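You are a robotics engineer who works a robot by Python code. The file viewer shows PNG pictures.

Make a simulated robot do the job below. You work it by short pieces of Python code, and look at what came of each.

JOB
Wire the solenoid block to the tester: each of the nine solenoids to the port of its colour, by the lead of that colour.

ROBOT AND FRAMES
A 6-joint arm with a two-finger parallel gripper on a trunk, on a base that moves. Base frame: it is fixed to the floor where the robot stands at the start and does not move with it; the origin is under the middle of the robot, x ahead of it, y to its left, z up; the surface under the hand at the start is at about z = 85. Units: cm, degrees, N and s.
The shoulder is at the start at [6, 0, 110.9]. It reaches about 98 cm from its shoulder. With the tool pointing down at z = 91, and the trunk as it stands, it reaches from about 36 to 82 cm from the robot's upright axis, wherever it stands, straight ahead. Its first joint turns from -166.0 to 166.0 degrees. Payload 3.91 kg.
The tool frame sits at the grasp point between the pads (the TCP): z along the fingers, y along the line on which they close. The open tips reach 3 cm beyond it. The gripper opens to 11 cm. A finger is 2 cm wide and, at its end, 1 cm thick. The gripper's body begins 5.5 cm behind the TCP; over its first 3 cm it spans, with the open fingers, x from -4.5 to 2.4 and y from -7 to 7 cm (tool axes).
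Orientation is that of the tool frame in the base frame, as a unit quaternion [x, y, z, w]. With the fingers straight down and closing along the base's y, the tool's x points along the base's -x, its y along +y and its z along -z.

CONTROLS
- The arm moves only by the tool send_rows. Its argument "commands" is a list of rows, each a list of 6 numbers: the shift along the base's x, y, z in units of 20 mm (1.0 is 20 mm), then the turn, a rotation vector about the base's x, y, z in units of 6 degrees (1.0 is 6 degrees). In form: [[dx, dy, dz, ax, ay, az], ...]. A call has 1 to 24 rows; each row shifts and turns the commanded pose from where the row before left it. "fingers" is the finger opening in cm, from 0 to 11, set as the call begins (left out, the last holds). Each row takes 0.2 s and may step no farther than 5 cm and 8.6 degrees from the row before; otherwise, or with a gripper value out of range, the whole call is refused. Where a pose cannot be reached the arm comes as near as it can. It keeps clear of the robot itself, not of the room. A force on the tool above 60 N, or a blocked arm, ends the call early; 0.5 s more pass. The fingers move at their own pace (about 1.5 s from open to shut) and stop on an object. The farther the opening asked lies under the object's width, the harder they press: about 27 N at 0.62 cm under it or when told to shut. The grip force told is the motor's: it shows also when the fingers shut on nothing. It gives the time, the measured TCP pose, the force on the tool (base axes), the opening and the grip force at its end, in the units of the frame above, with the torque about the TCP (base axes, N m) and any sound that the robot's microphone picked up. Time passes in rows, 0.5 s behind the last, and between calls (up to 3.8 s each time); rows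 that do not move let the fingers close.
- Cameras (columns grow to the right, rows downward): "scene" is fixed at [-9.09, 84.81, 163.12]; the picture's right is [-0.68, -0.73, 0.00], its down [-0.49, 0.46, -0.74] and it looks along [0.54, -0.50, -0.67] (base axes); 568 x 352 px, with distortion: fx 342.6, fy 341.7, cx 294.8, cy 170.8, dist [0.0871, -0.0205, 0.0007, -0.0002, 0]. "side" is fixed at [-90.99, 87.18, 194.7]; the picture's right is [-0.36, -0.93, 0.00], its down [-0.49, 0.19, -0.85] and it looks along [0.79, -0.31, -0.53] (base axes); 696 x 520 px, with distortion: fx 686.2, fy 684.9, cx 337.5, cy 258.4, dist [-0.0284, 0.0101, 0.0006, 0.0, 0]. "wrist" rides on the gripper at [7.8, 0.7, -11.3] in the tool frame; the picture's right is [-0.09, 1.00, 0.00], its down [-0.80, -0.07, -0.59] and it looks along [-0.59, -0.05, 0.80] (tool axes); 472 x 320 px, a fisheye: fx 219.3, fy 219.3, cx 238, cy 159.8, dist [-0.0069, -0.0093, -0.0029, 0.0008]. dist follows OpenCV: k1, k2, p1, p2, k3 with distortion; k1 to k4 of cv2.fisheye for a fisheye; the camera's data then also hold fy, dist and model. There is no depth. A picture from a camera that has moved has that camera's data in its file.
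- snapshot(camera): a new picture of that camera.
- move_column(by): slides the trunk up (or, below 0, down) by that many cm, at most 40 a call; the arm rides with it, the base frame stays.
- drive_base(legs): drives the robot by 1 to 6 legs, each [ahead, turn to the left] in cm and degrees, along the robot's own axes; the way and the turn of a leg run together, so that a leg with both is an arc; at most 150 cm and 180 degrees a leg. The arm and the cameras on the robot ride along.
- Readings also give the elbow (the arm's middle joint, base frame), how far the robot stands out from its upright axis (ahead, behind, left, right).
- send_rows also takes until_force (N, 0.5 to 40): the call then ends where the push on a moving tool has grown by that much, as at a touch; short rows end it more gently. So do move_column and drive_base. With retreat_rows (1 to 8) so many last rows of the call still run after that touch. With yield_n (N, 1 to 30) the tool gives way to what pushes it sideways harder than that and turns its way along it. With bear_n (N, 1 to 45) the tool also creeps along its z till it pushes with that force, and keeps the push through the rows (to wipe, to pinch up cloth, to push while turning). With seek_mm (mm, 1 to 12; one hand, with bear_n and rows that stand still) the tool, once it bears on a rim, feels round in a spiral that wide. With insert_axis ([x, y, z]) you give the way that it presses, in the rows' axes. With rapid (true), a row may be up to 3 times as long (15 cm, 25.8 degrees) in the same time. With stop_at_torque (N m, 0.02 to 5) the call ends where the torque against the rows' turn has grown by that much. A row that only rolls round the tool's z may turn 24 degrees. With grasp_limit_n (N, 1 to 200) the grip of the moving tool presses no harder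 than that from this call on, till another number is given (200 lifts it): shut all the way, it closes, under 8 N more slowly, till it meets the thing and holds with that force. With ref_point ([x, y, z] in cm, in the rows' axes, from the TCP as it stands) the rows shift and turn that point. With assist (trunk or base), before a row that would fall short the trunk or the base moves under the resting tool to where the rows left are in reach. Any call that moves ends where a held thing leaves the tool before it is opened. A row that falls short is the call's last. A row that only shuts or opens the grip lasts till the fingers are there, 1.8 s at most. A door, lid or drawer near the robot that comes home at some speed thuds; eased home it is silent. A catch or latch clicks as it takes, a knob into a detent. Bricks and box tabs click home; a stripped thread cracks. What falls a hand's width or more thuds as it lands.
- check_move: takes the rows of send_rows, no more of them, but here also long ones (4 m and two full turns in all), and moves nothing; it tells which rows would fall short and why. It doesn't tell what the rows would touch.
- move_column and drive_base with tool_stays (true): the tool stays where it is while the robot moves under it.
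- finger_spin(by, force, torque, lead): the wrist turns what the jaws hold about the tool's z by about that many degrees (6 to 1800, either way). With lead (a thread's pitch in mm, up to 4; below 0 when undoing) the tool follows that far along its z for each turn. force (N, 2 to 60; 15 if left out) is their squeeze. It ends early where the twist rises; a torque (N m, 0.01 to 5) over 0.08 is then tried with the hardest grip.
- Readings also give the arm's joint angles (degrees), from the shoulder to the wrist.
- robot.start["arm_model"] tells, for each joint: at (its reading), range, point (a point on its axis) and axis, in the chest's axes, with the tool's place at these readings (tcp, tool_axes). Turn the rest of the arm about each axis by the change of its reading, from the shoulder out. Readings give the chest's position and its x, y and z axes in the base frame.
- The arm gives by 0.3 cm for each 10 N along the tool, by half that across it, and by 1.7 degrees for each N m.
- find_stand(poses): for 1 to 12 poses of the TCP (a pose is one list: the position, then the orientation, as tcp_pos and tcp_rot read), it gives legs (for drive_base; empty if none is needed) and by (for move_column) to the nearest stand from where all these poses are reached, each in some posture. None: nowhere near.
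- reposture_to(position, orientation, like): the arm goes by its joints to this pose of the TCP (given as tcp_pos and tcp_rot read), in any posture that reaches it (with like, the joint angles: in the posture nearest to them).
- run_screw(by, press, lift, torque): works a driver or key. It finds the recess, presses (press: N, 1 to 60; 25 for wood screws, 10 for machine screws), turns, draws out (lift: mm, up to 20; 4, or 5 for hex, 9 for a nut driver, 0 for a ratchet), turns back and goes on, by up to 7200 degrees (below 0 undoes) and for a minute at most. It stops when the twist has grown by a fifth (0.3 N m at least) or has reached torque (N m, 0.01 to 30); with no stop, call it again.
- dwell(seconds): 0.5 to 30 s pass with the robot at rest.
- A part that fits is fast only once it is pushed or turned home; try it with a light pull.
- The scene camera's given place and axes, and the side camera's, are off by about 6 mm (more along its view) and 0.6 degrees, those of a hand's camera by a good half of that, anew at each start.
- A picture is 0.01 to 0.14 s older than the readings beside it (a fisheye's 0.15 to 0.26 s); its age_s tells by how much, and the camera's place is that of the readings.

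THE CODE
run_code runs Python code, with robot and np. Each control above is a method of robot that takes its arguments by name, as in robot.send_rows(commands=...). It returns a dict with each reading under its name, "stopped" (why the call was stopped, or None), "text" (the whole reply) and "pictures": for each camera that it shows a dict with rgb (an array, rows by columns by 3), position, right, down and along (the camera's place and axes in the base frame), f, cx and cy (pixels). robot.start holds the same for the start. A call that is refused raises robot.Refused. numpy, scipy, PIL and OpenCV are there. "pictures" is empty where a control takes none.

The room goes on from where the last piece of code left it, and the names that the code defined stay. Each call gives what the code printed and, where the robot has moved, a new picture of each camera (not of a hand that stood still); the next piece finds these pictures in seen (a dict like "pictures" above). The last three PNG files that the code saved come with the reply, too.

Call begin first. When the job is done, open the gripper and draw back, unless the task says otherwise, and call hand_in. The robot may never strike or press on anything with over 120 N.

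Request:
begin()

```text
The code runs in /workdir/runs/start0.
time: 0.0
tcp_pos: [48.17, -12.05, 121.7]
tcp_rot: [0.001, 1.0, 0.001, 0.0]
wrist_force: [-0.2, 0.0, -1.0]
moment: [-0.02, 0.01, 0.0]
width: 10.99
grasp_force: 0.0
joint angles: [16.1, 5.6, 0.0, 103.1, 0.0, 71.3, -16.0]
elbow: [13.34, -1.98, 150.3]
trunk travel left (down, up): [-53.4, 7.6]
robot x, y, heading: [-0.05, 0.15, 0.2]
stands out: [53.0, 26.0, 26.6, 26.3]
chest position: [0.05, -0.02, 110.91]
chest axes: [[1.0, 0.0, -0.0001], [0.0, 1.0, 0.0], [0.0001, 0.0, 1.0]]
at 0 s; pictures: scene, wrist, side
```

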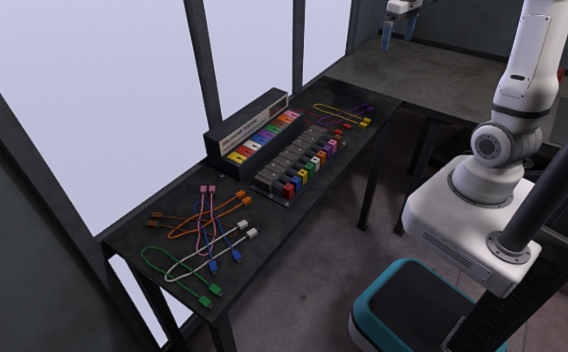

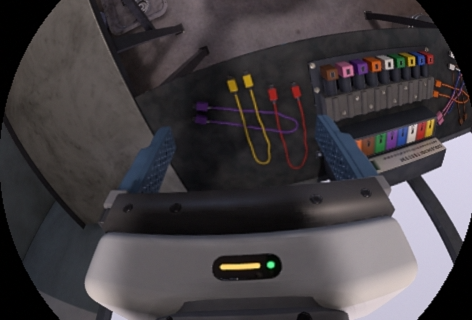

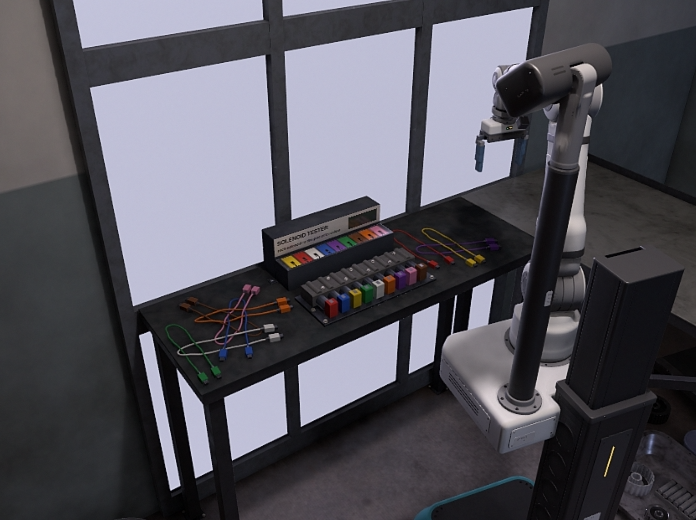

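```python
import cv2, os, json
from PIL import Image
print(robot.start.keys())
for k,v in robot.start.items():
    if k not in('pictures',): print(k, v)
for k,p in robot.start['pictures'].items():
    print(k,{a:b for a,b in p.items() if a!='rgb'})
def up(img,box,s,name):
    x0,y0,x1,y1=box
    im=cv2.resize(img[y0:y1,x0:x1],None,fx=s,fy=s,interpolation=cv2.INTER_CUBIC)
    Image.fromarray(im).save(name)
P=robot.start['pictures']
up(P['scene']['rgb'],(120,70,400,320),4,'a.png')
up(P['side']['rgb'],(140,180,520,400),3,'b.png')
up(P['wrist']['rgb'],(150,20,472,200),4,'c.png')
print(os.listdir('.'))
```

```text
dict_keys(['stopped', 'text', 'time', 'tcp_pos', 'tcp_rot', 'wrist_force', 'moment', 'width', 'grasp_force', 'joint angles', 'elbow', 'trunk travel left (down, up)', 'robot x, y, heading', 'stands out', 'chest position', 'chest axes', 'pictures', 'arm_model'])
stopped None
text time: 0.0
tcp_pos: [48.17, -12.05, 121.7]
tcp_rot: [0.001, 1.0, 0.001, 0.0]
wrist_force: [-0.2, 0.0, -1.0]
moment: [-0.02, 0.01, 0.0]
width: 10.99
grasp_force: 0.0
joint angles: [16.1, 5.6, 0.0, 103.1, 0.0, 71.3, -16.0]
elbow: [13.34, -1.98, 150.3]
trunk travel left (down, up): [-53.4, 7.6]
robot x, y, heading: [-0.05, 0.15, 0.2]
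stands out: [53.0, 26.0, 26.6, 26.3]
chest position: [0.05, -0.02, 110.91]
chest axes: [[1.0, 0.0, -0.0001], [0.0, 1.0, 0.0], [0.0001, 0.0, 1.0]]
time 0.0
tcp_pos [48.17, -12.05, 121.7]
tcp_rot [0.001, 1.0, 0.001, 0.0]
wrist_force [-0.2, 0.0, -1.0]
moment [-0.02, 0.01, 0.0]
width 10.99
grasp_force 0.0
joint angles [16.1, 5.6, 0.0, 103.1, 0.0, 71.3, -16.0]
elbow [13.34, -1.98, 150.3]
trunk travel left (down, up) [-53.4, 7.6]
robot x, y, heading [-0.05, 0.15, 0.2]
stands out [53.0, 26.0, 26.6, 26.3]
chest position [0.05, -0.02, 110.91]
chest axes [[1.0, 0.0, -0.0001], [0.0, 1.0, 0.0], [0.0001, 0.0, 1.0]]
arm_model {'at': [16.05, 5.58, 0.0, 103.13, 0.0, 71.29, -16.05], 'range': [[-164.0, 164.0], [-84.0, 118.0], [0.0, 0.0], [2.0, 147.0], [-164.0, 164.0], [-115.0, 115.0], [-172.0, 172.0]], 'point': [[5.99, 0.0, -15.98], [5.99, 0.0, 0.02], [7.11, -0.32, 11.96], [13.34, -2.12, 39.46], [25.28, -5.55, 39.24], [48.19, -12.14, 31.17], [48.19, -12.14, 24.17]], 'axis': [[0.0001, 0.0, -1.0], [0.2765, 0.961, 0.0], [0.0, 0.0, 0.0], [0.2765, 0.961, 0.0], [0.9103, -0.2619, -0.3207], [0.2765, 0.961, 0.0], [0.0001, 0.0, -1.0]], 'slides': [False, False, False, False, False, False, False], 'tcp': [48.19, -12.14, 10.67], 'tool_axes': [[-1.0, 0.0, -0.0001], [0.0, 1.0, 0.0], [0.0001, 0.0, -1.0]]}
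scene {'position': array([ -9.09,  84.81, 163.12]), 'right': array([-0.6808, -0.7324,  0.    ]), 'down': array([-0.4939,  0.4591, -0.7385]), 'along': array([ 0.5409, -0.5028, -0.6743]), 'f': 342.6, 'cx': 294.8, 'cy': 170.8, 'fy': 341.7, 'dist': array([ 0.0871, -0.0205,  0.0007, -0.0002,  0.    ]), 'model': 'radial', 'age_s': 0.022}
wrist {'position': array([ 40.45, -11.61, 133.01]), 'right': array([8.850e-02, 9.961e-01, 4.000e-04]), 'down': array([ 0.8014, -0.0714,  0.5938]), 'along': array([ 0.5915, -0.0522, -0.8046]), 'f': 219.3, 'cx': 238.0, 'cy': 159.8, 'fy': 219.3, 'dist': array([-0.0069, -0.0093, -0.0029,  0.0008]), 'model': 'fisheye', 'age_s': 0.179}
side {'position': array([-90.99,  87.18, 194.7 ]), 'right': array([-0.3639, -0.9314,  0.    ]), 'down': array([-0.4939,  0.193 , -0.8478]), 'along': array([ 0.7897, -0.3085, -0.5303]), 'f': 686.2, 'cx': 337.5, 'cy': 258.4, 'fy': 684.9, 'dist': array([-0.0284,  0.0101,  0.0006,  0.    ,  0.    ]), 'model': 'radial', 'age_s': 0.03}
['now.json', '.link', '.new', 'a.png', '.mark', 'c.png', '.shown', 'printed.txt', 'pics', 'b.png']
at 0 s; pictures: a.png, b.png, c.png
```

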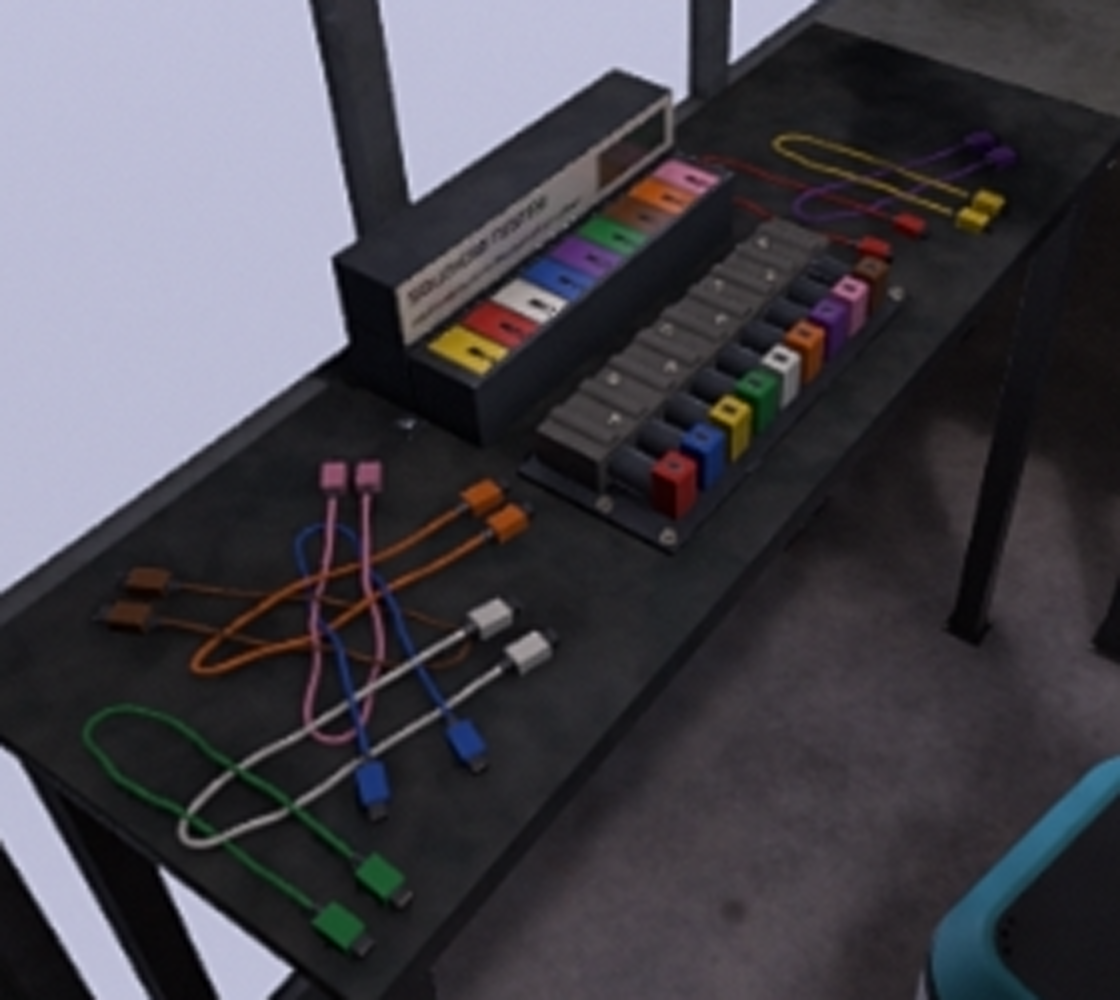

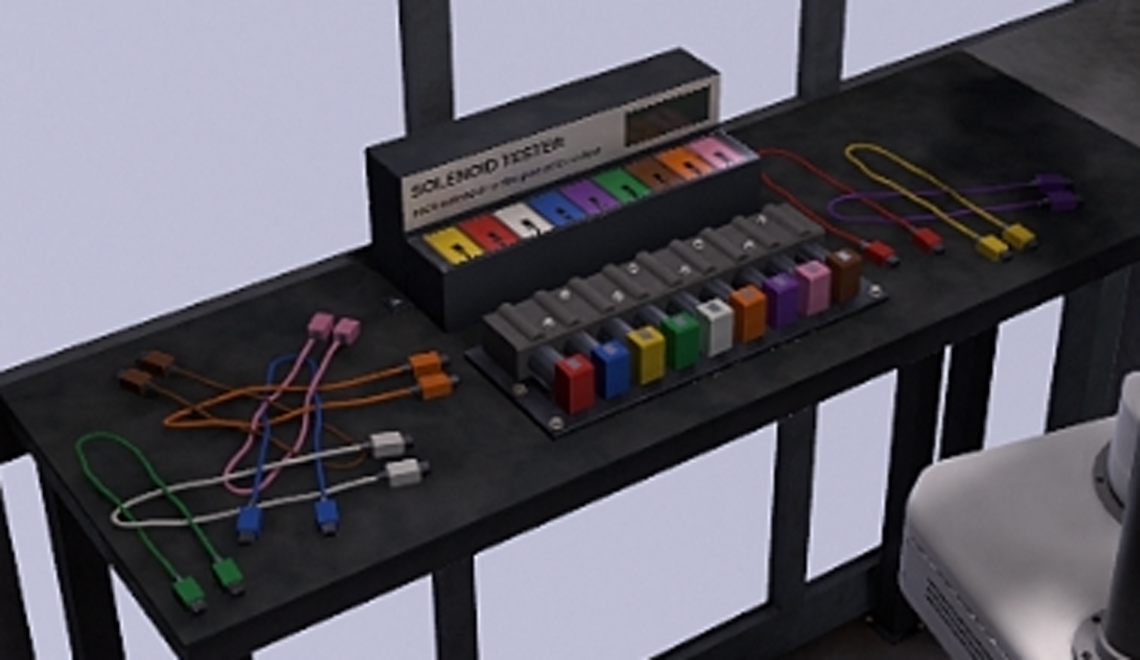

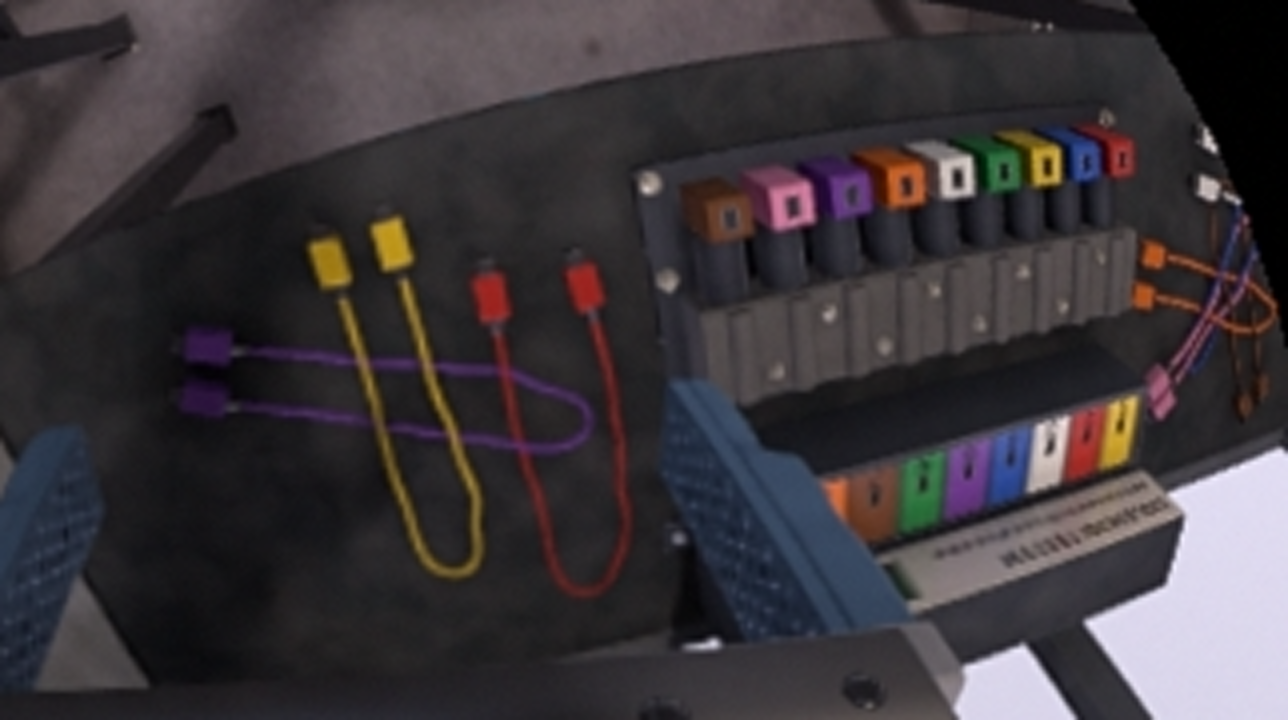

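```python
from scipy.spatial.transform import Rotation as R
from scipy.optimize import least_squares
np.set_printoptions(precision=2,suppress=True,linewidth=150)
def camR(p): return np.array([p['right'],p['down'],p['along']],float)
def ray(p,uv):
    uv=np.array(uv,float).reshape(-1,1,2)
    K=np.array([[p['f'],0,p['cx']],[0,p['fy'],p['cy']],[0,0,1]])
    if p['model']=='fisheye':
        x=(uv[:,0,0]-p['cx'])/p['f'];y=(uv[:,0,1]-p['cy'])/p['fy']
        td=np.hypot(x,y)+1e-12;t=td.copy();k=p['dist']
        for i in range(12): t=td/(1+k[0]*t**2+k[1]*t**4+k[2]*t**6+k[3]*t**8)
        d=np.c_[np.sin(t)*x/td,np.sin(t)*y/td,np.cos(t)]
    else:
        n=cv2.undistortPoints(uv,K,np.array(p['dist'])).reshape(-1,2)
        d=np.c_[n,np.ones(len(n))]
    d=d@camR(p); d/=np.linalg.norm(d,axis=1)[:,None]
    return d
def proj(p,X):
    X=np.array(X,float).reshape(-1,3)
    c=(X-p['position'])@camR(p).T
    k=p['dist']
    if p['model']=='fisheye':
        r=np.hypot(c[:,0],c[:,1])+1e-12;t=np.arctan2(r,c[:,2])
        td=t*(1+k[0]*t**2+k[1]*t**4+k[2]*t**6+k[3]*t**8)
        return np.c_[p['cx']+p['f']*td*c[:,0]/r,p['cy']+p['fy']*td*c[:,1]/r]
    x=c[:,0]/c[:,2];y=c[:,1]/c[:,2];r2=x*x+y*y
    s=1+k[0]*r2+k[1]*r2*r2
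    xd=x*s+2*k[2]*x*y+k[3]*(r2+2*x*x);yd=y*s+k[2]*(r2+2*y*y)+2*k[3]*x*y
    return np.c_[p['cx']+p['f']*xd,p['cy']+p['fy']*yd]
def onz(p,uv,z):
    d=ray(p,uv);t=(z-p['position'][2])/d[:,2]
    return p['position']+d*t[:,None]
def tri(obs):
    A=np.zeros((3,3));b=np.zeros(3)
    for p,uv in obs:
        d=ray(p,uv)[0];M=np.eye(3)-np.outer(d,d);A+=M;b+=M@p['position']
    X=np.linalg.solve(A,b)
    return X,[np.round(proj(p,X)[0]-uv,1) for p,uv in obs]
def ortho(p,x0,x1,y0,y1,z,s,grid=None):
    # top view; picture up = +x, left = +y
    xs=x1-(np.arange(int((x1-x0)*s))+.5)/s; ys=y1-(np.arange(int((y1-y0)*s))+.5)/s
    X,Y=np.meshgrid(xs,ys,indexing='ij')
    uv=proj(p,np.c_[X.ravel(),Y.ravel(),np.full(X.size,z)]).astype(np.float32).reshape(*X.shape,2)
    im=cv2.remap(p['rgb'],uv[...,0],uv[...,1],cv2.INTER_CUBIC)
    if grid:
        im=im.copy();ov=im.copy()
        for x in np.arange(np.ceil(x0/grid)*grid,x1,grid):
            r=int(round((x1-x)*s-.5));cv2.line(ov,(0,r),(im.shape[1],r),(0,255,255),1);cv2.putText(im,'%g'%x,(2,r-2),0,.45,(0,255,255),1);cv2.putText(ov,'%g'%x,(2,r-2),0,.45,(0,255,255),1)
        for y in np.arange(np.ceil(y0/grid)*grid,y1,grid):
            c=int(round((y1-y)*s-.5));cv2.line(ov,(c,0),(c,im.shape[0]),(0,255,255),1);cv2.putText(im,'%g'%y,(c+2,12),0,.45,(0,255,255),1);cv2.putText(ov,'%g'%y,(c+2,12),0,.45,(0,255,255),1)
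        im=cv2.addWeighted(im,.75,ov,.25,0)
    return im
def gam(im,g=.7): return (255*(im/255.)**g).astype(np.uint8)
def sv(im,n): Image.fromarray(im).save(n)
sc,sd,w=P['scene'],P['side'],P['wrist']
for n,a,b,c in [('red sol',(676,467),(576,366),(1122,158)),('brown sol',(874,264),(846,256),(730,217)),('yel port',(479,352),(459,250),(1121,416)),('yel plug',(972,218),(991,246),(392,243))]:
    print(n,tri([(sc,(120+a[0]/4-.375,70+a[1]/4-.375)),(sd,(140+b[0]/3-.33,180+b[1]/3-.33)),(w,(150+c[0]/4-.375,20+c[1]/4-.375))]))
sv(gam(ortho(sc,30,90,-35,85,85.5,10,5)),'a.png')
sv(gam(ortho(sd,30,90,-35,85,85.5,10,5)),'b.png')
```

```text
red sol (array([44.98, 36.25, 90.54]), [array([ 2. , -0.2]), array([-2. ,  0.2]), array([-0.1,  0.8])])
brown sol (array([51.67,  6.67, 90.88]), [array([ 1.8, -0.3]), array([-2. ,  0.6]), array([-0.3,  1.1])])
yel port (array([63.23, 40.62, 92.56]), [array([2.2, 0.9]), array([-1.1,  0.6]), array([0.6, 2.4])])
yel plug (array([ 53.95, -10.74,  86.47]), [array([ 1.8, -0.5]), array([-2.,  1.]), array([-0.2,  1.5])])
at 0 s; pictures: a.png, b.png
```

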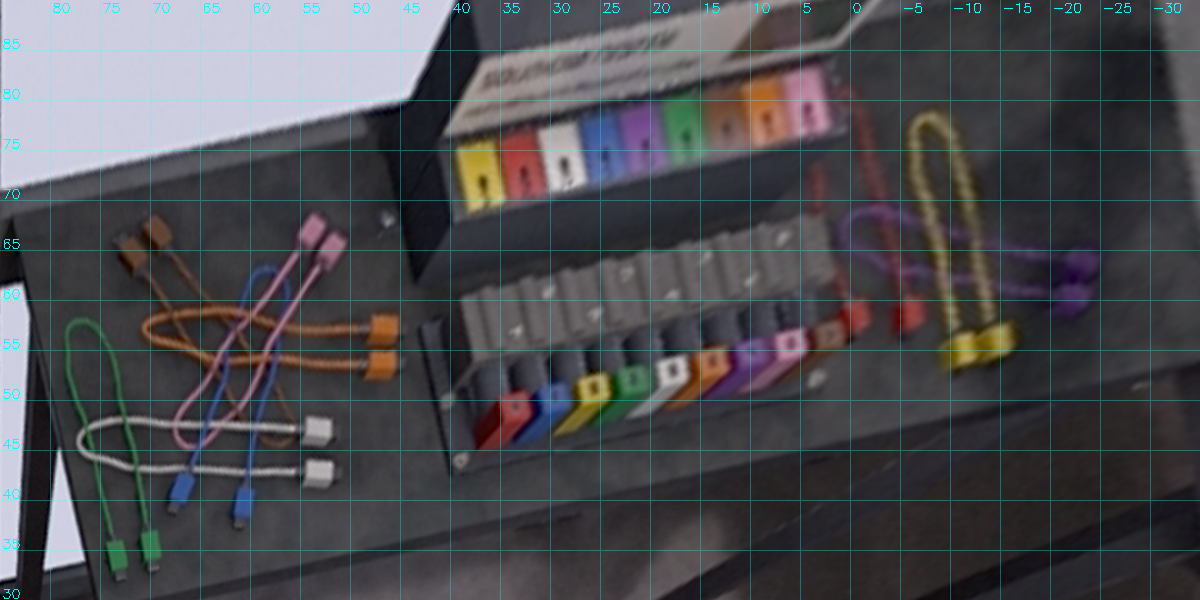

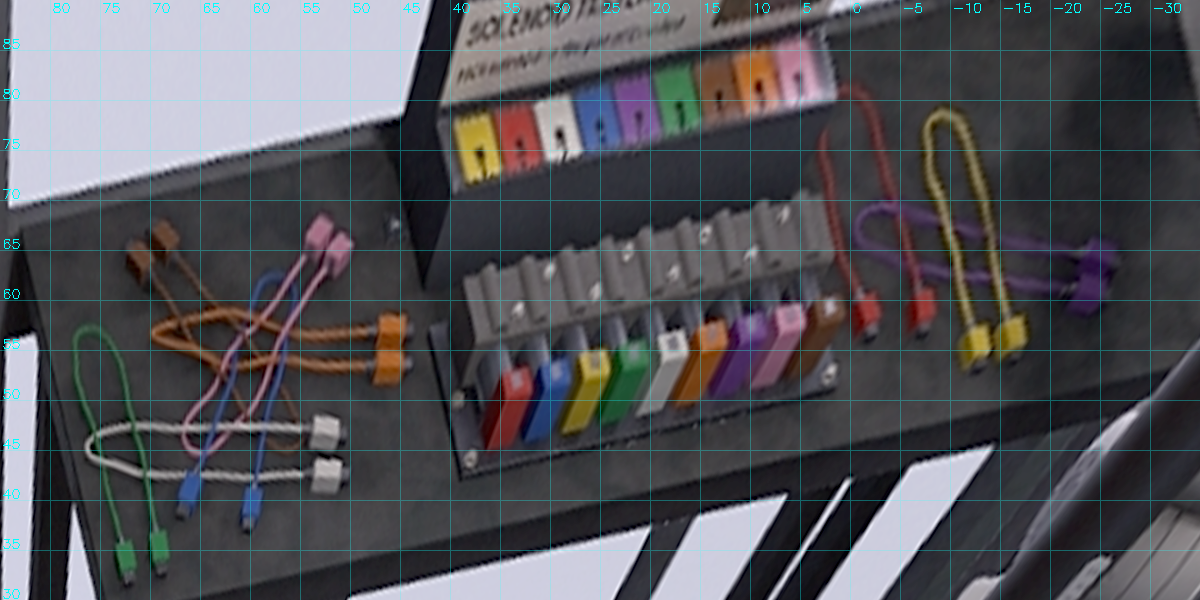

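```python
ST={'r':robot.start}
def upd(r):
    ST['r']=r; return r
def pos(): return np.array(ST['r']['tcp_pos'],float)
def rot(): return R.from_quat(ST['r']['tcp_rot'])
def brief(r=None):
    r=r or ST['r']
    print('t',r['time'],'pos',r['tcp_pos'],'F',r['wrist_force'],'M',r['moment'],'w',r['width'],'gf',r['grasp_force'],'J',r['joint angles'],'stop',r['stopped'])
    for l in r['text'].split('\n'):
        if not any(l.startswith(k) for k in ('time','tcp_','wrist_force','moment','width','grasp_force','joint angles','elbow','trunk travel','robot x','stands out','chest','at ')): print('   >',l)
def mkrows(p0,R0,p1,R1,step=3.,astep=6.,n=None):
    d=np.array(p1,float)-p0; rv=np.degrees((R1*R0.inv()).as_rotvec())
    n=n or max(1,int(np.ceil(max(np.linalg.norm(d)/step,np.linalg.norm(rv)/astep))))
    return [list(map(float,np.r_[d/n/2,rv/n/6]))]*n
def send(rows,**k):
    for i in range(0,len(rows),24):
        r=upd(robot.send_rows(commands=rows[i:i+24],**k))
        if r['stopped']: break
    return r
def goto(p,Rt=None,step=3.,astep=6.,**k):
    return send(mkrows(pos(),rot(),p,Rt if Rt is not None else rot(),step,astep),**k)
def Rz(a): return R.from_euler('z',a,degrees=True)
def Ry(a): return R.from_euler('y',a,degrees=True)
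def Rx(a): return R.from_euler('x',a,degrees=True)
DOWN=R.from_quat([0,1,0,0])
def snap(c='wrist'):
    r=robot.snapshot(camera=c); return r['pictures'][c]
r=goto([57,-7,97],Rz(12)*DOWN); brief()
print(r['text'])
w1=snap(); sv(gam(cv2.resize(w1['rgb'],None,fx=3,fy=3,interpolation=cv2.INTER_CUBIC)),'a.png')
```

```text
t 2.3 pos [57.0, -7.18, 96.98] F [0.1, 0.0, 0.2] M [-0.03, -0.01, 0.0] w 10.99 gf 0.1 J [7.9, 31.9, 0.0, 107.1, -0.1, 41.1, -20.1] stop None
   > joints allow a turn about the tool's z of: [190.0, -150.0]
time: 2.3
tcp_pos: [57.0, -7.18, 96.98]
tcp_rot: [-0.106, 0.994, 0.0, -0.001]
wrist_force: [0.1, 0.0, 0.2]
moment: [-0.03, -0.01, 0.0]
width: 10.99
grasp_force: 0.1
joint angles: [7.9, 31.9, 0.0, 107.1, -0.1, 41.1, -20.1]
elbow: [30.27, -3.59, 142.9]
joints allow a turn about the tool's z of: [190.0, -150.0]
trunk travel left (down, up): [-53.4, 7.6]
robot x, y, heading: [-0.05, 0.15, 0.2]
stands out: [62.2, 26.0, 26.5, 26.3]
chest position: [0.04, -0.03, 110.91]
chest axes: [[1.0, 0.0, 0.0], [0.0, 1.0, 0.0001], [0.0, -0.0001, 1.0]]
at 2 s; pictures: scene, wrist, side, a.png
```

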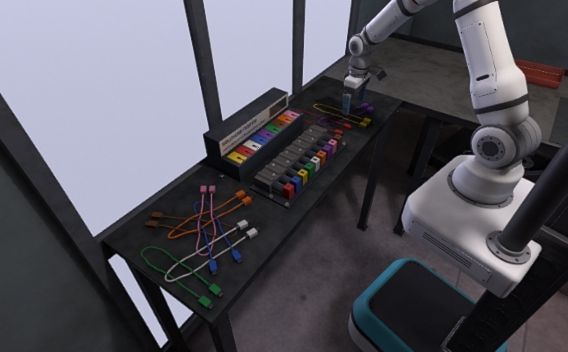

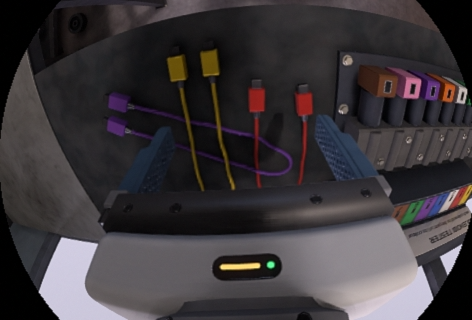

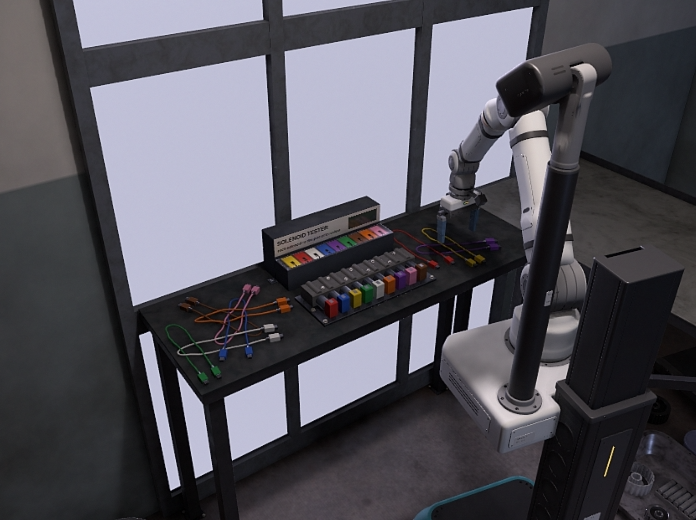

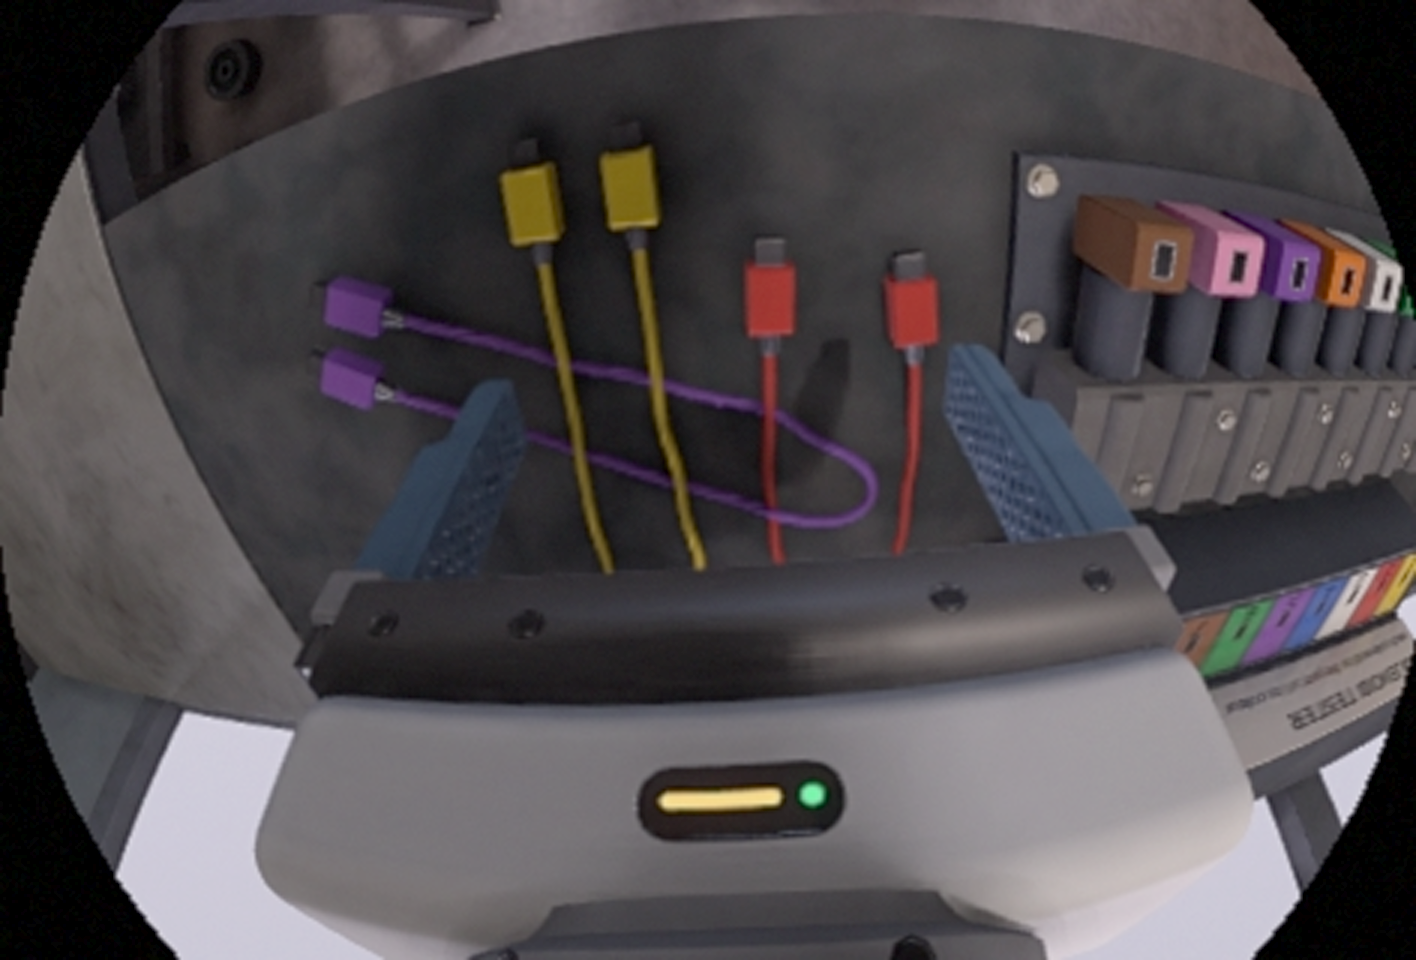

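```python
VIEWS=[]
def look(tag=''):
    p=dict(snap()); p['tcp']=pos(); p['R']=rot(); p['tag']=tag; p['w']=ST['r']['width']; VIEWS.append(p); return p
def big(p,s=3,box=None,g=.75):
    im=p['rgb'] if box is None else p['rgb'][box[1]:box[3],box[0]:box[2]]
    return gam(cv2.resize(im,None,fx=s,fy=s,interpolation=cv2.INTER_CUBIC),g)
TH=12.7
U=np.array([np.cos(np.radians(TH)),np.sin(np.radians(TH)),0]);V=np.array([-U[1],U[0],0]);Z=np.array([0,0,1.])
goto([57,-7,101])
for i,(c,n) in enumerate([([50.8,10.4],'a.png'),([48.3,21.4],'b.png'),([45.8,32.5],'c.png')]):
    t=np.r_[c,101]+4*U
    goto(t,Rz(TH)*DOWN); goto(t-5*Z); brief()
    p=look('sol%d'%i); sv(big(p,3,(0,0,472,220)),n); goto(t)
```

```text
t 5.8 pos [54.66, 11.2, 95.95] F [-0.4, -0.5, -0.4] M [0.0, 0.0, -0.01] w 10.99 gf 0.0 J [-13.1, 31.3, 0.0, 110.4, -0.3, 38.4, 0.6] stop None
   > joints allow a turn about the tool's z of: [170.0, -170.0]
t 8.8 pos [52.25, 22.15, 96.23] F [0.3, -0.5, 0.5] M [-0.04, 0.0, 0.01] w 10.99 gf 0.1 J [-25.4, 32.5, 0.0, 107.6, 0.5, 39.8, 12.4] stop None
   > joints allow a turn about the tool's z of: [160.0, -180.0]
t 11.8 pos [49.68, 33.35, 95.89] F [0.1, 0.7, -0.2] M [0.0, -0.01, -0.01] w 10.99 gf 0.1 J [-37.3, 36.5, 0.0, 100.3, 0.2, 43.2, 24.5] stop None
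   > joints allow a turn about the tool's z of: [140.0, -190.0]
at 13 s; pictures: scene, wrist, side, a.png, b.png, c.png
```

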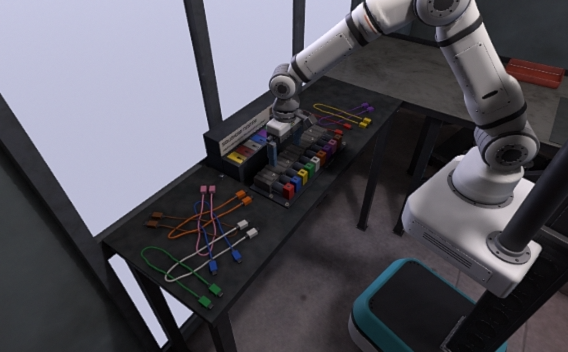

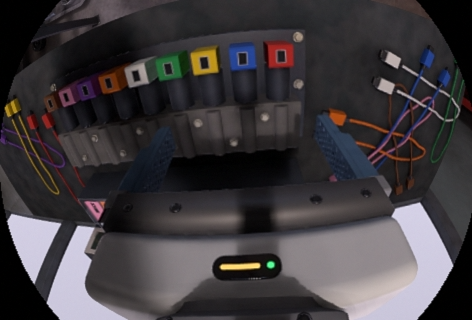

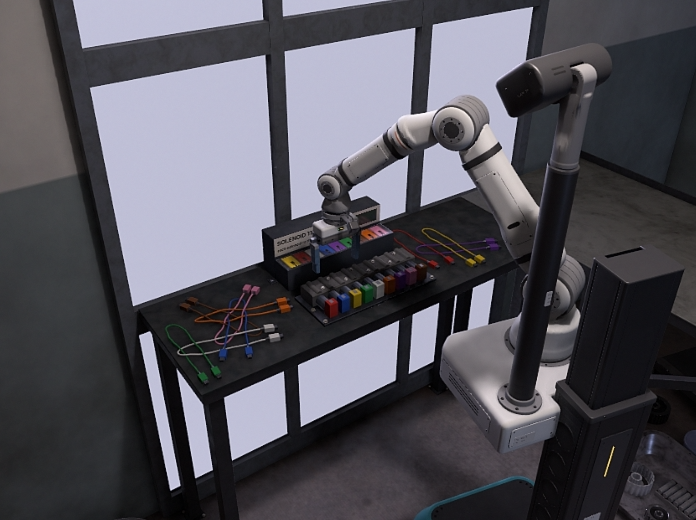

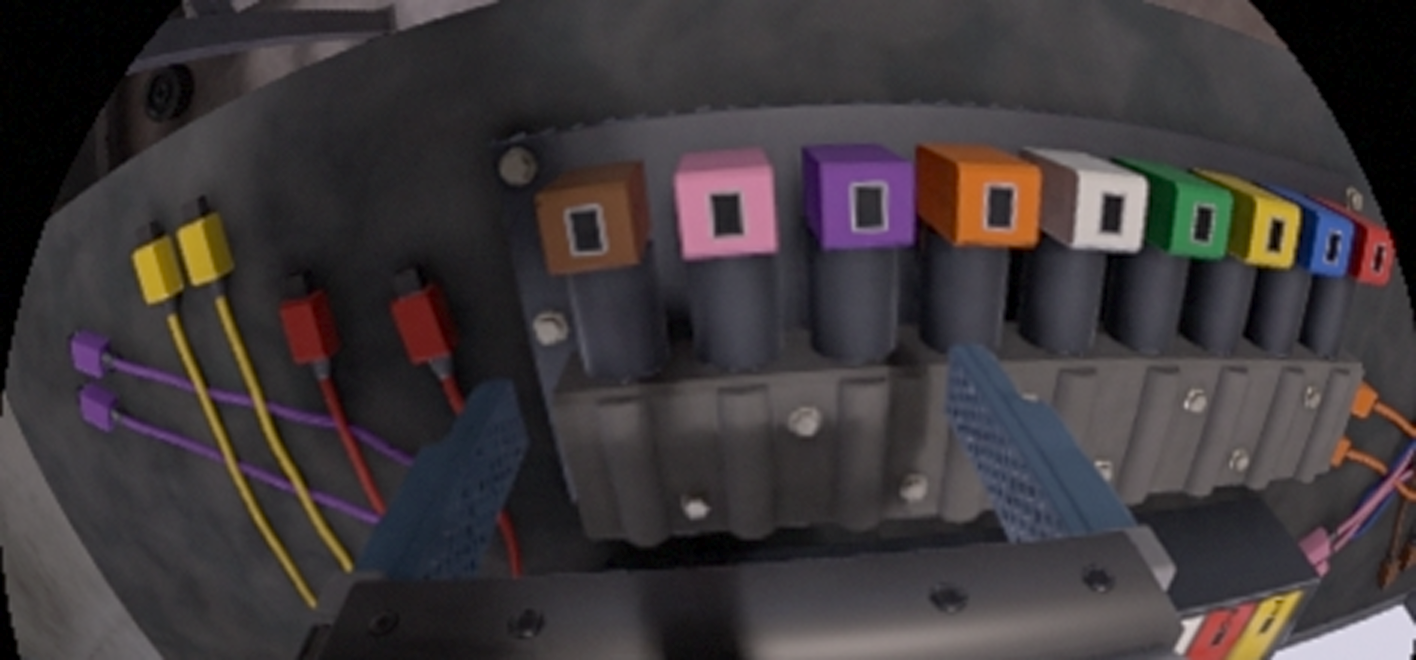

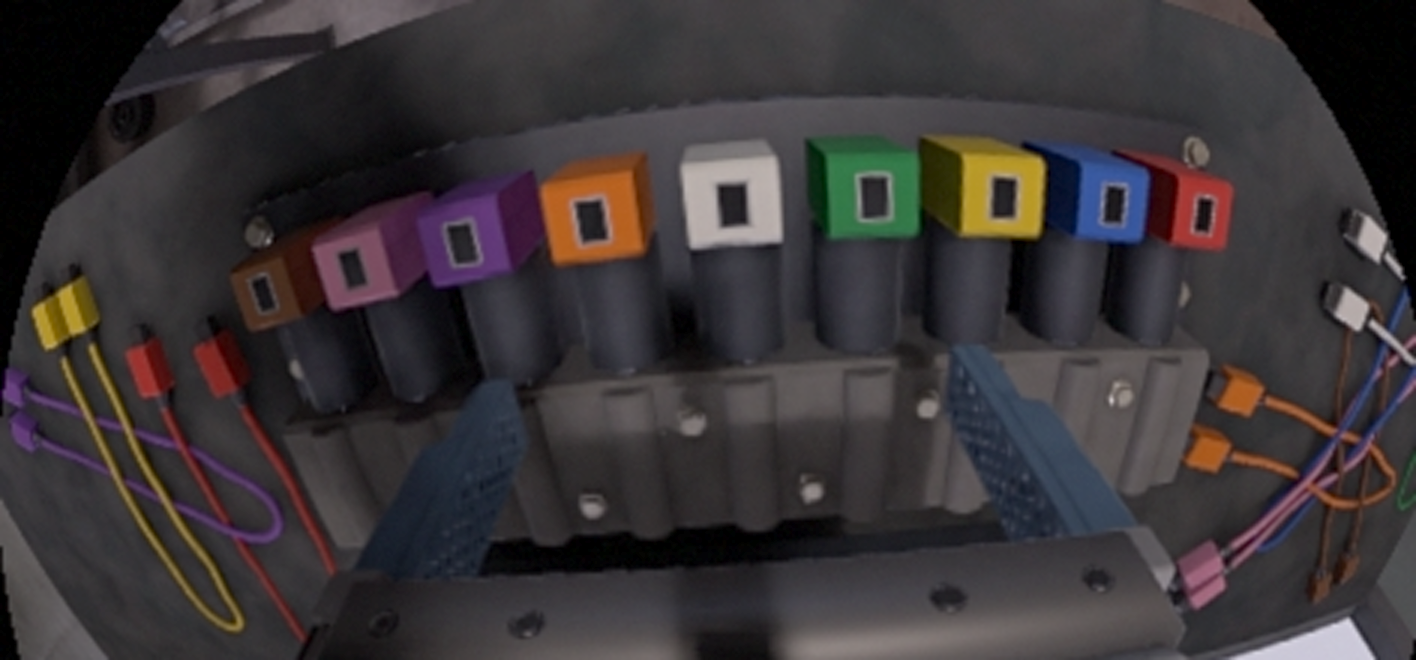

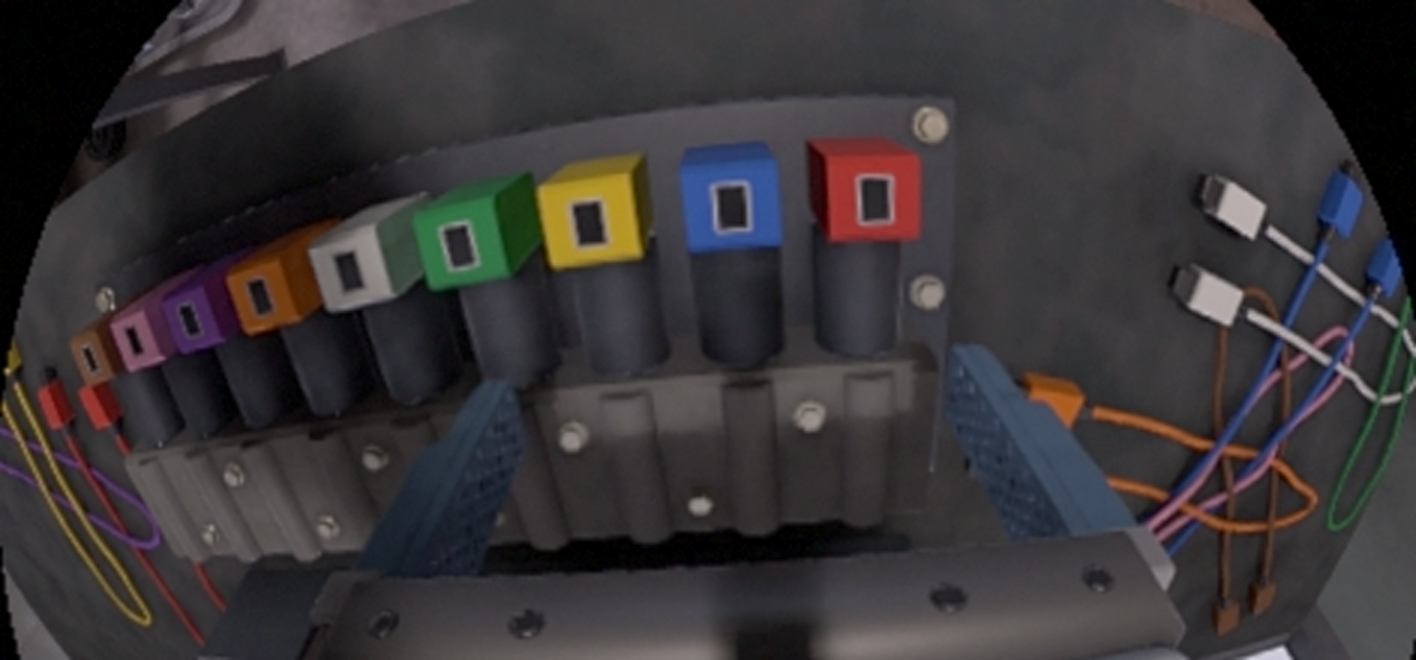

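```python
f1=lambda a:(120+a[0]/4-.375,70+a[1]/4-.375); f2=lambda b:(140+b[0]/3-.33,180+b[1]/3-.33); f3=lambda c:(150+c[0]/4-.375,20+c[1]/4-.375)
print(tri([(sc,f1((397,288))),(sd,f2((402,177))),(w,f3((1184,515)))]))
print(tri([(sc,f1((672,92))),(sd,f2((719,72)))]))
print(tri([(sc,f1((335,260))),(sd,f2((367,148))),(w,f3((1166,582)))]))
print(tri([(sc,f1((480,388))),(sd,f2((443,275))),(w,f3((1146,385)))]))
print(tri([(sc,f1((697,179))),(sd,f2((721,152)))]))
```

```text
(array([67.36, 44.56, 98.89]), [array([1.9, 0.4]), array([-1.2,  0.9]), array([0.3, 1.8])])
(array([78.  ,  7.53, 97.49]), [array([ 0.1, -0.9]), array([-0.3,  1.1])])
(array([73.48, 46.13, 98.97]), [array([1.9, 0.4]), array([-1.2,  1.1]), array([0.4, 1.9])])
(array([60.54, 42.93, 92.09]), [array([1.3, 0.5]), array([-0.7,  0.2]), array([0.3, 1.2])])
(array([71.94,  9.89, 91.78]), [array([ 0.1, -1. ]), array([-0.4,  1.2])])
at 13 s; pictures: none, as the robot has not moved
```

```python
goto(np.r_[pos()[:2],105])
for i,(c,n) in enumerate([([64.2,36.5],'a.png'),([66.8,25],'b.png'),([69.4,13.5],'c.png')]):
    t=np.r_[c,104]+2*U
    goto(t,Rz(TH)*DOWN); brief()
    p=look('port%d'%i); sv(big(p,3,(0,0,472,220)),n)
```

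```text
t 15.1 pos [66.41, 36.93, 104.0] F [0.0, -1.1, -0.3] M [0.03, -0.01, 0.01] w 10.99 gf 0.1 J [-31.4, 53.4, 0.0, 53.5, 0.1, 73.2, 18.7] stop None
   > joints allow a turn about the tool's z of: [150.0, -190.0]
t 16.3 pos [68.74, 25.57, 103.93] F [0.4, -0.4, -0.3] M [0.0, -0.01, 0.01] w 10.99 gf 0.0 J [-22.2, 47.7, 0.0, 64.7, -0.1, 67.4, 9.1] stop None
   > joints allow a turn about the tool's z of: [160.0, -180.0]
t 17.6 pos [71.53, 13.89, 104.11] F [0.1, 0.9, 0.1] M [0.0, 0.0, -0.03] w 10.99 gf 0.0 J [-12.1, 46.3, 0.0, 67.0, -0.3, 66.9, -0.6] stop None
   > joints allow a turn about the tool's z of: [170.0, -170.0]
at 18 s; pictures: scene, wrist, side, a.png, b.png, c.png
```

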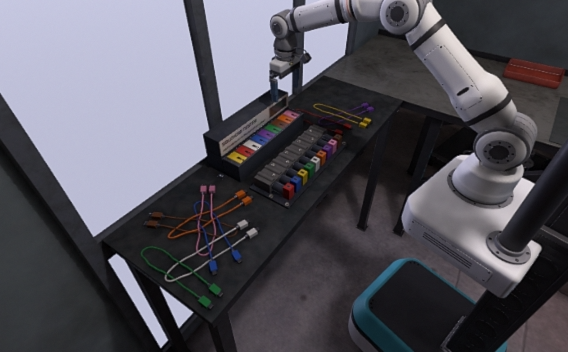

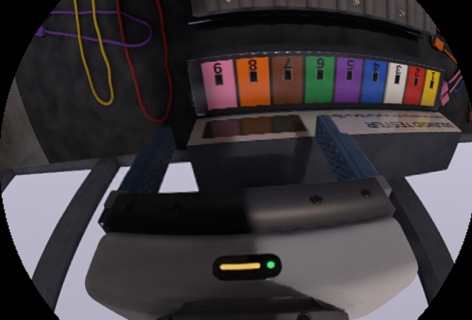

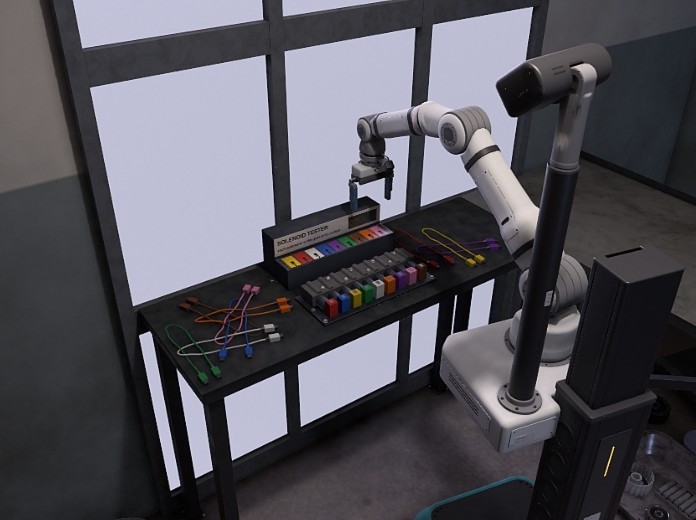

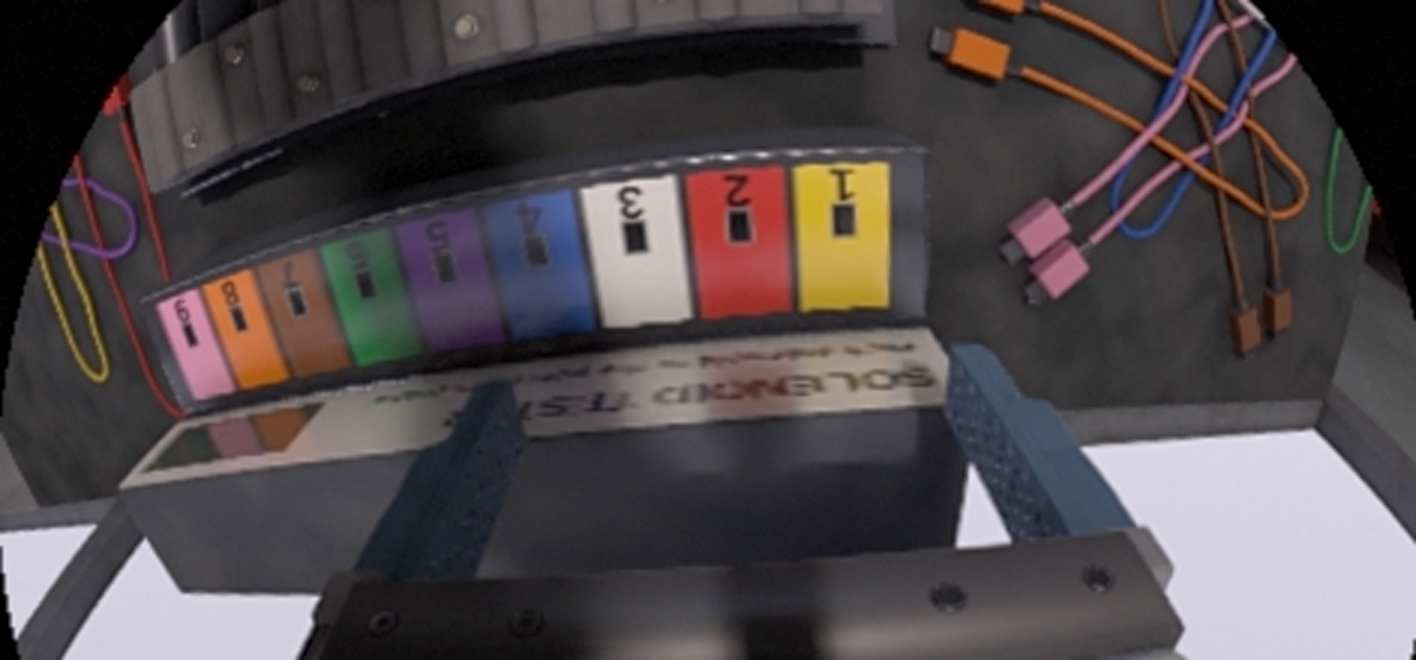

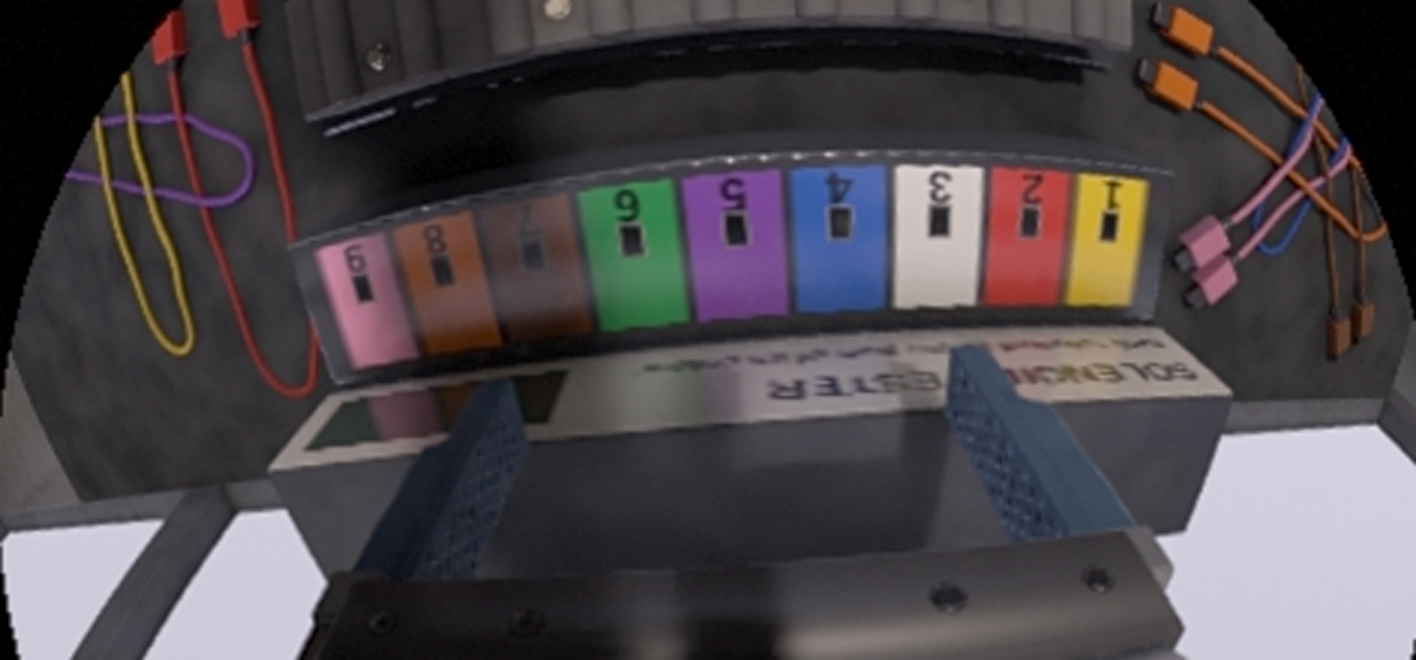

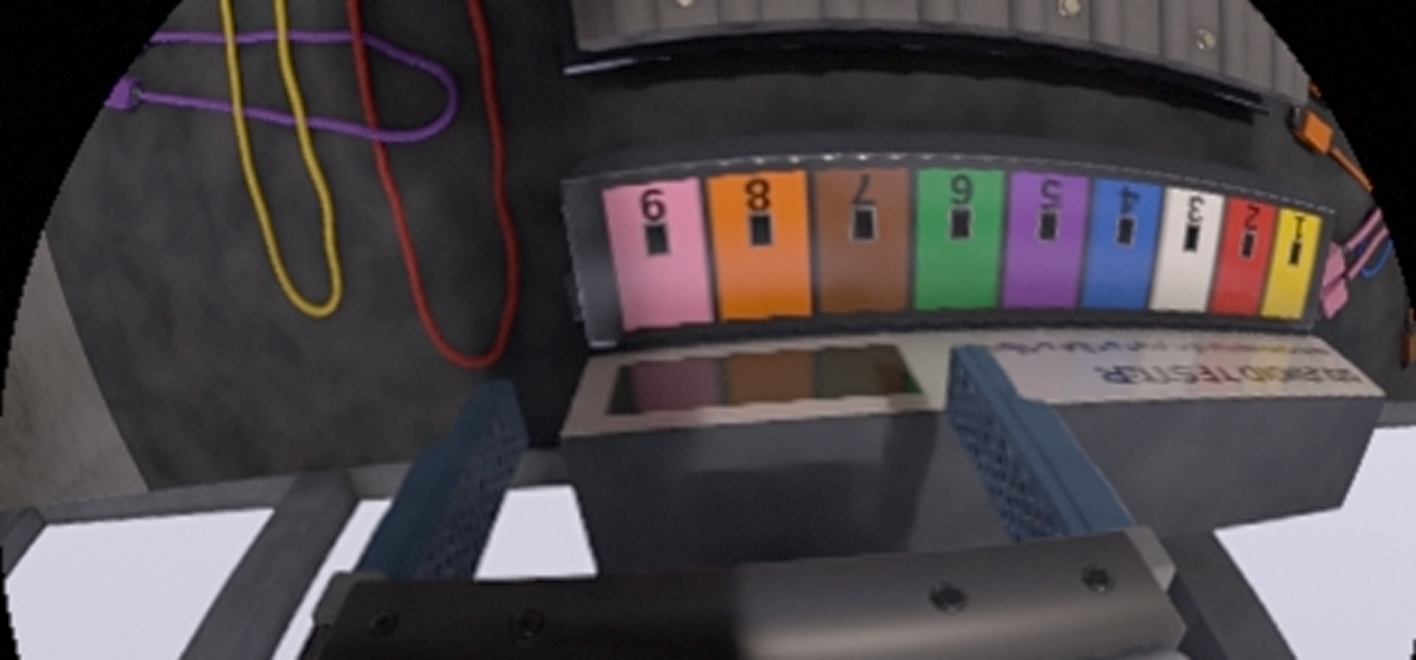

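```python
AM=robot.start['arm_model']
JP=np.array(AM['point']);JA=np.array(AM['axis']);J0=np.array(AM['at']);JR=np.array(AM['range'])
IDX=[0,1,3,4,5,6]
def fk(q,full=False):
    Rm=np.eye(3);t=np.zeros(3);pts=[];axs=[]
    for i in range(7):
        pts.append(Rm@JP[i]+t);axs.append(Rm@JA[i])
        if i==2: continue
        a=JA[i]/np.linalg.norm(JA[i]);Ri=R.from_rotvec(a*np.radians(q[i]-J0[i])).as_matrix()
        t=t+Rm@(JP[i]-Ri@JP[i]);Rm=Rm@Ri
    p=Rm@np.array(AM['tcp'])+t;Rt=Rm@np.array(AM['tool_axes']).T
    return (p,Rt,np.array(pts),np.array(axs)) if full else (p,Rt)
def chest(r=None):
    r=r or ST['r']; return np.array(r['chest position']),np.array(r['chest axes']).T
def ik(p,Rt,q0,ch=None,it=30):
    c,A=ch or chest(); pl=A.T@(np.array(p)-c);Rl=A.T@Rt.as_matrix();q=np.array(q0,float)
    for k in range(it):
        pp,RR,pts,axs=fk(q,True)
        e=np.r_[pl-pp,20*R.from_matrix(Rl@RR.T).as_rotvec()]
        if np.linalg.norm(e)<.01: break
        J=np.array([np.r_[np.cross(axs[i],pp-pts[i]),20*axs[i]] for i in IDX]).T
        dq=J.T@np.linalg.solve(J@J.T+.5*np.eye(6),e); m=np.abs(dq).max()
        if m>.4: dq*=.4/m
        q[IDX]+=np.degrees(dq)
    return q,np.linalg.norm(e)
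def margin(q): return min(min(q[i]-JR[i,0],JR[i,1]-q[i]) for i in IDX)
c,A=chest();p,Rt=fk(ST['r']['joint angles']);print(c+A@p,pos())
goto([52,45,110],Rz(45)*DOWN);brief()
goto([50,56,103],Rz(45)*DOWN);brief()
p=look('pileL');sv(gam(ortho(p,28,75,40,85,85.5,24,5)),'a.png')
goto([40,56,115],Rz(45)*DOWN)
goto([18,59,128],Rz(47)*DOWN,fingers=2);brief()
s=snap('scene');sv(big(s,3,(140,0,450,250)),'b.png')
```

```text
[ 71.52  13.93 104.15] [ 71.53  13.89 104.11]
t 20.6 pos [52.08, 45.12, 109.85] F [0.1, -0.8, -1.2] M [0.02, -0.01, 0.0] w 10.99 gf 0.0 J [-44.5, 39.5, 0.0, 70.3, -0.2, 70.4, -0.1] stop None
   > joints allow a turn about the tool's z of: [170.0, -170.0]
t 22.0 pos [50.01, 55.96, 103.1] F [0.3, 0.0, 0.5] M [0.01, 0.01, -0.03] w 10.99 gf 0.0 J [-51.9, 54.4, 0.0, 53.2, -0.1, 72.5, 6.9] stop None
   > joints allow a turn about the tool's z of: [160.0, -170.0]
t 26.0 pos [17.94, 58.87, 128.1] F [0.5, 0.0, 0.7] M [-0.01, 0.04, 0.0] w 2.0 gf 0.1 J [-78.7, 29.8, 0.0, 58.8, -0.2, 91.4, 31.5] stop None
   > joints allow a turn about the tool's z of: [140.0, -200.0]
at 26 s; pictures: scene, wrist, side, a.png, b.png
```

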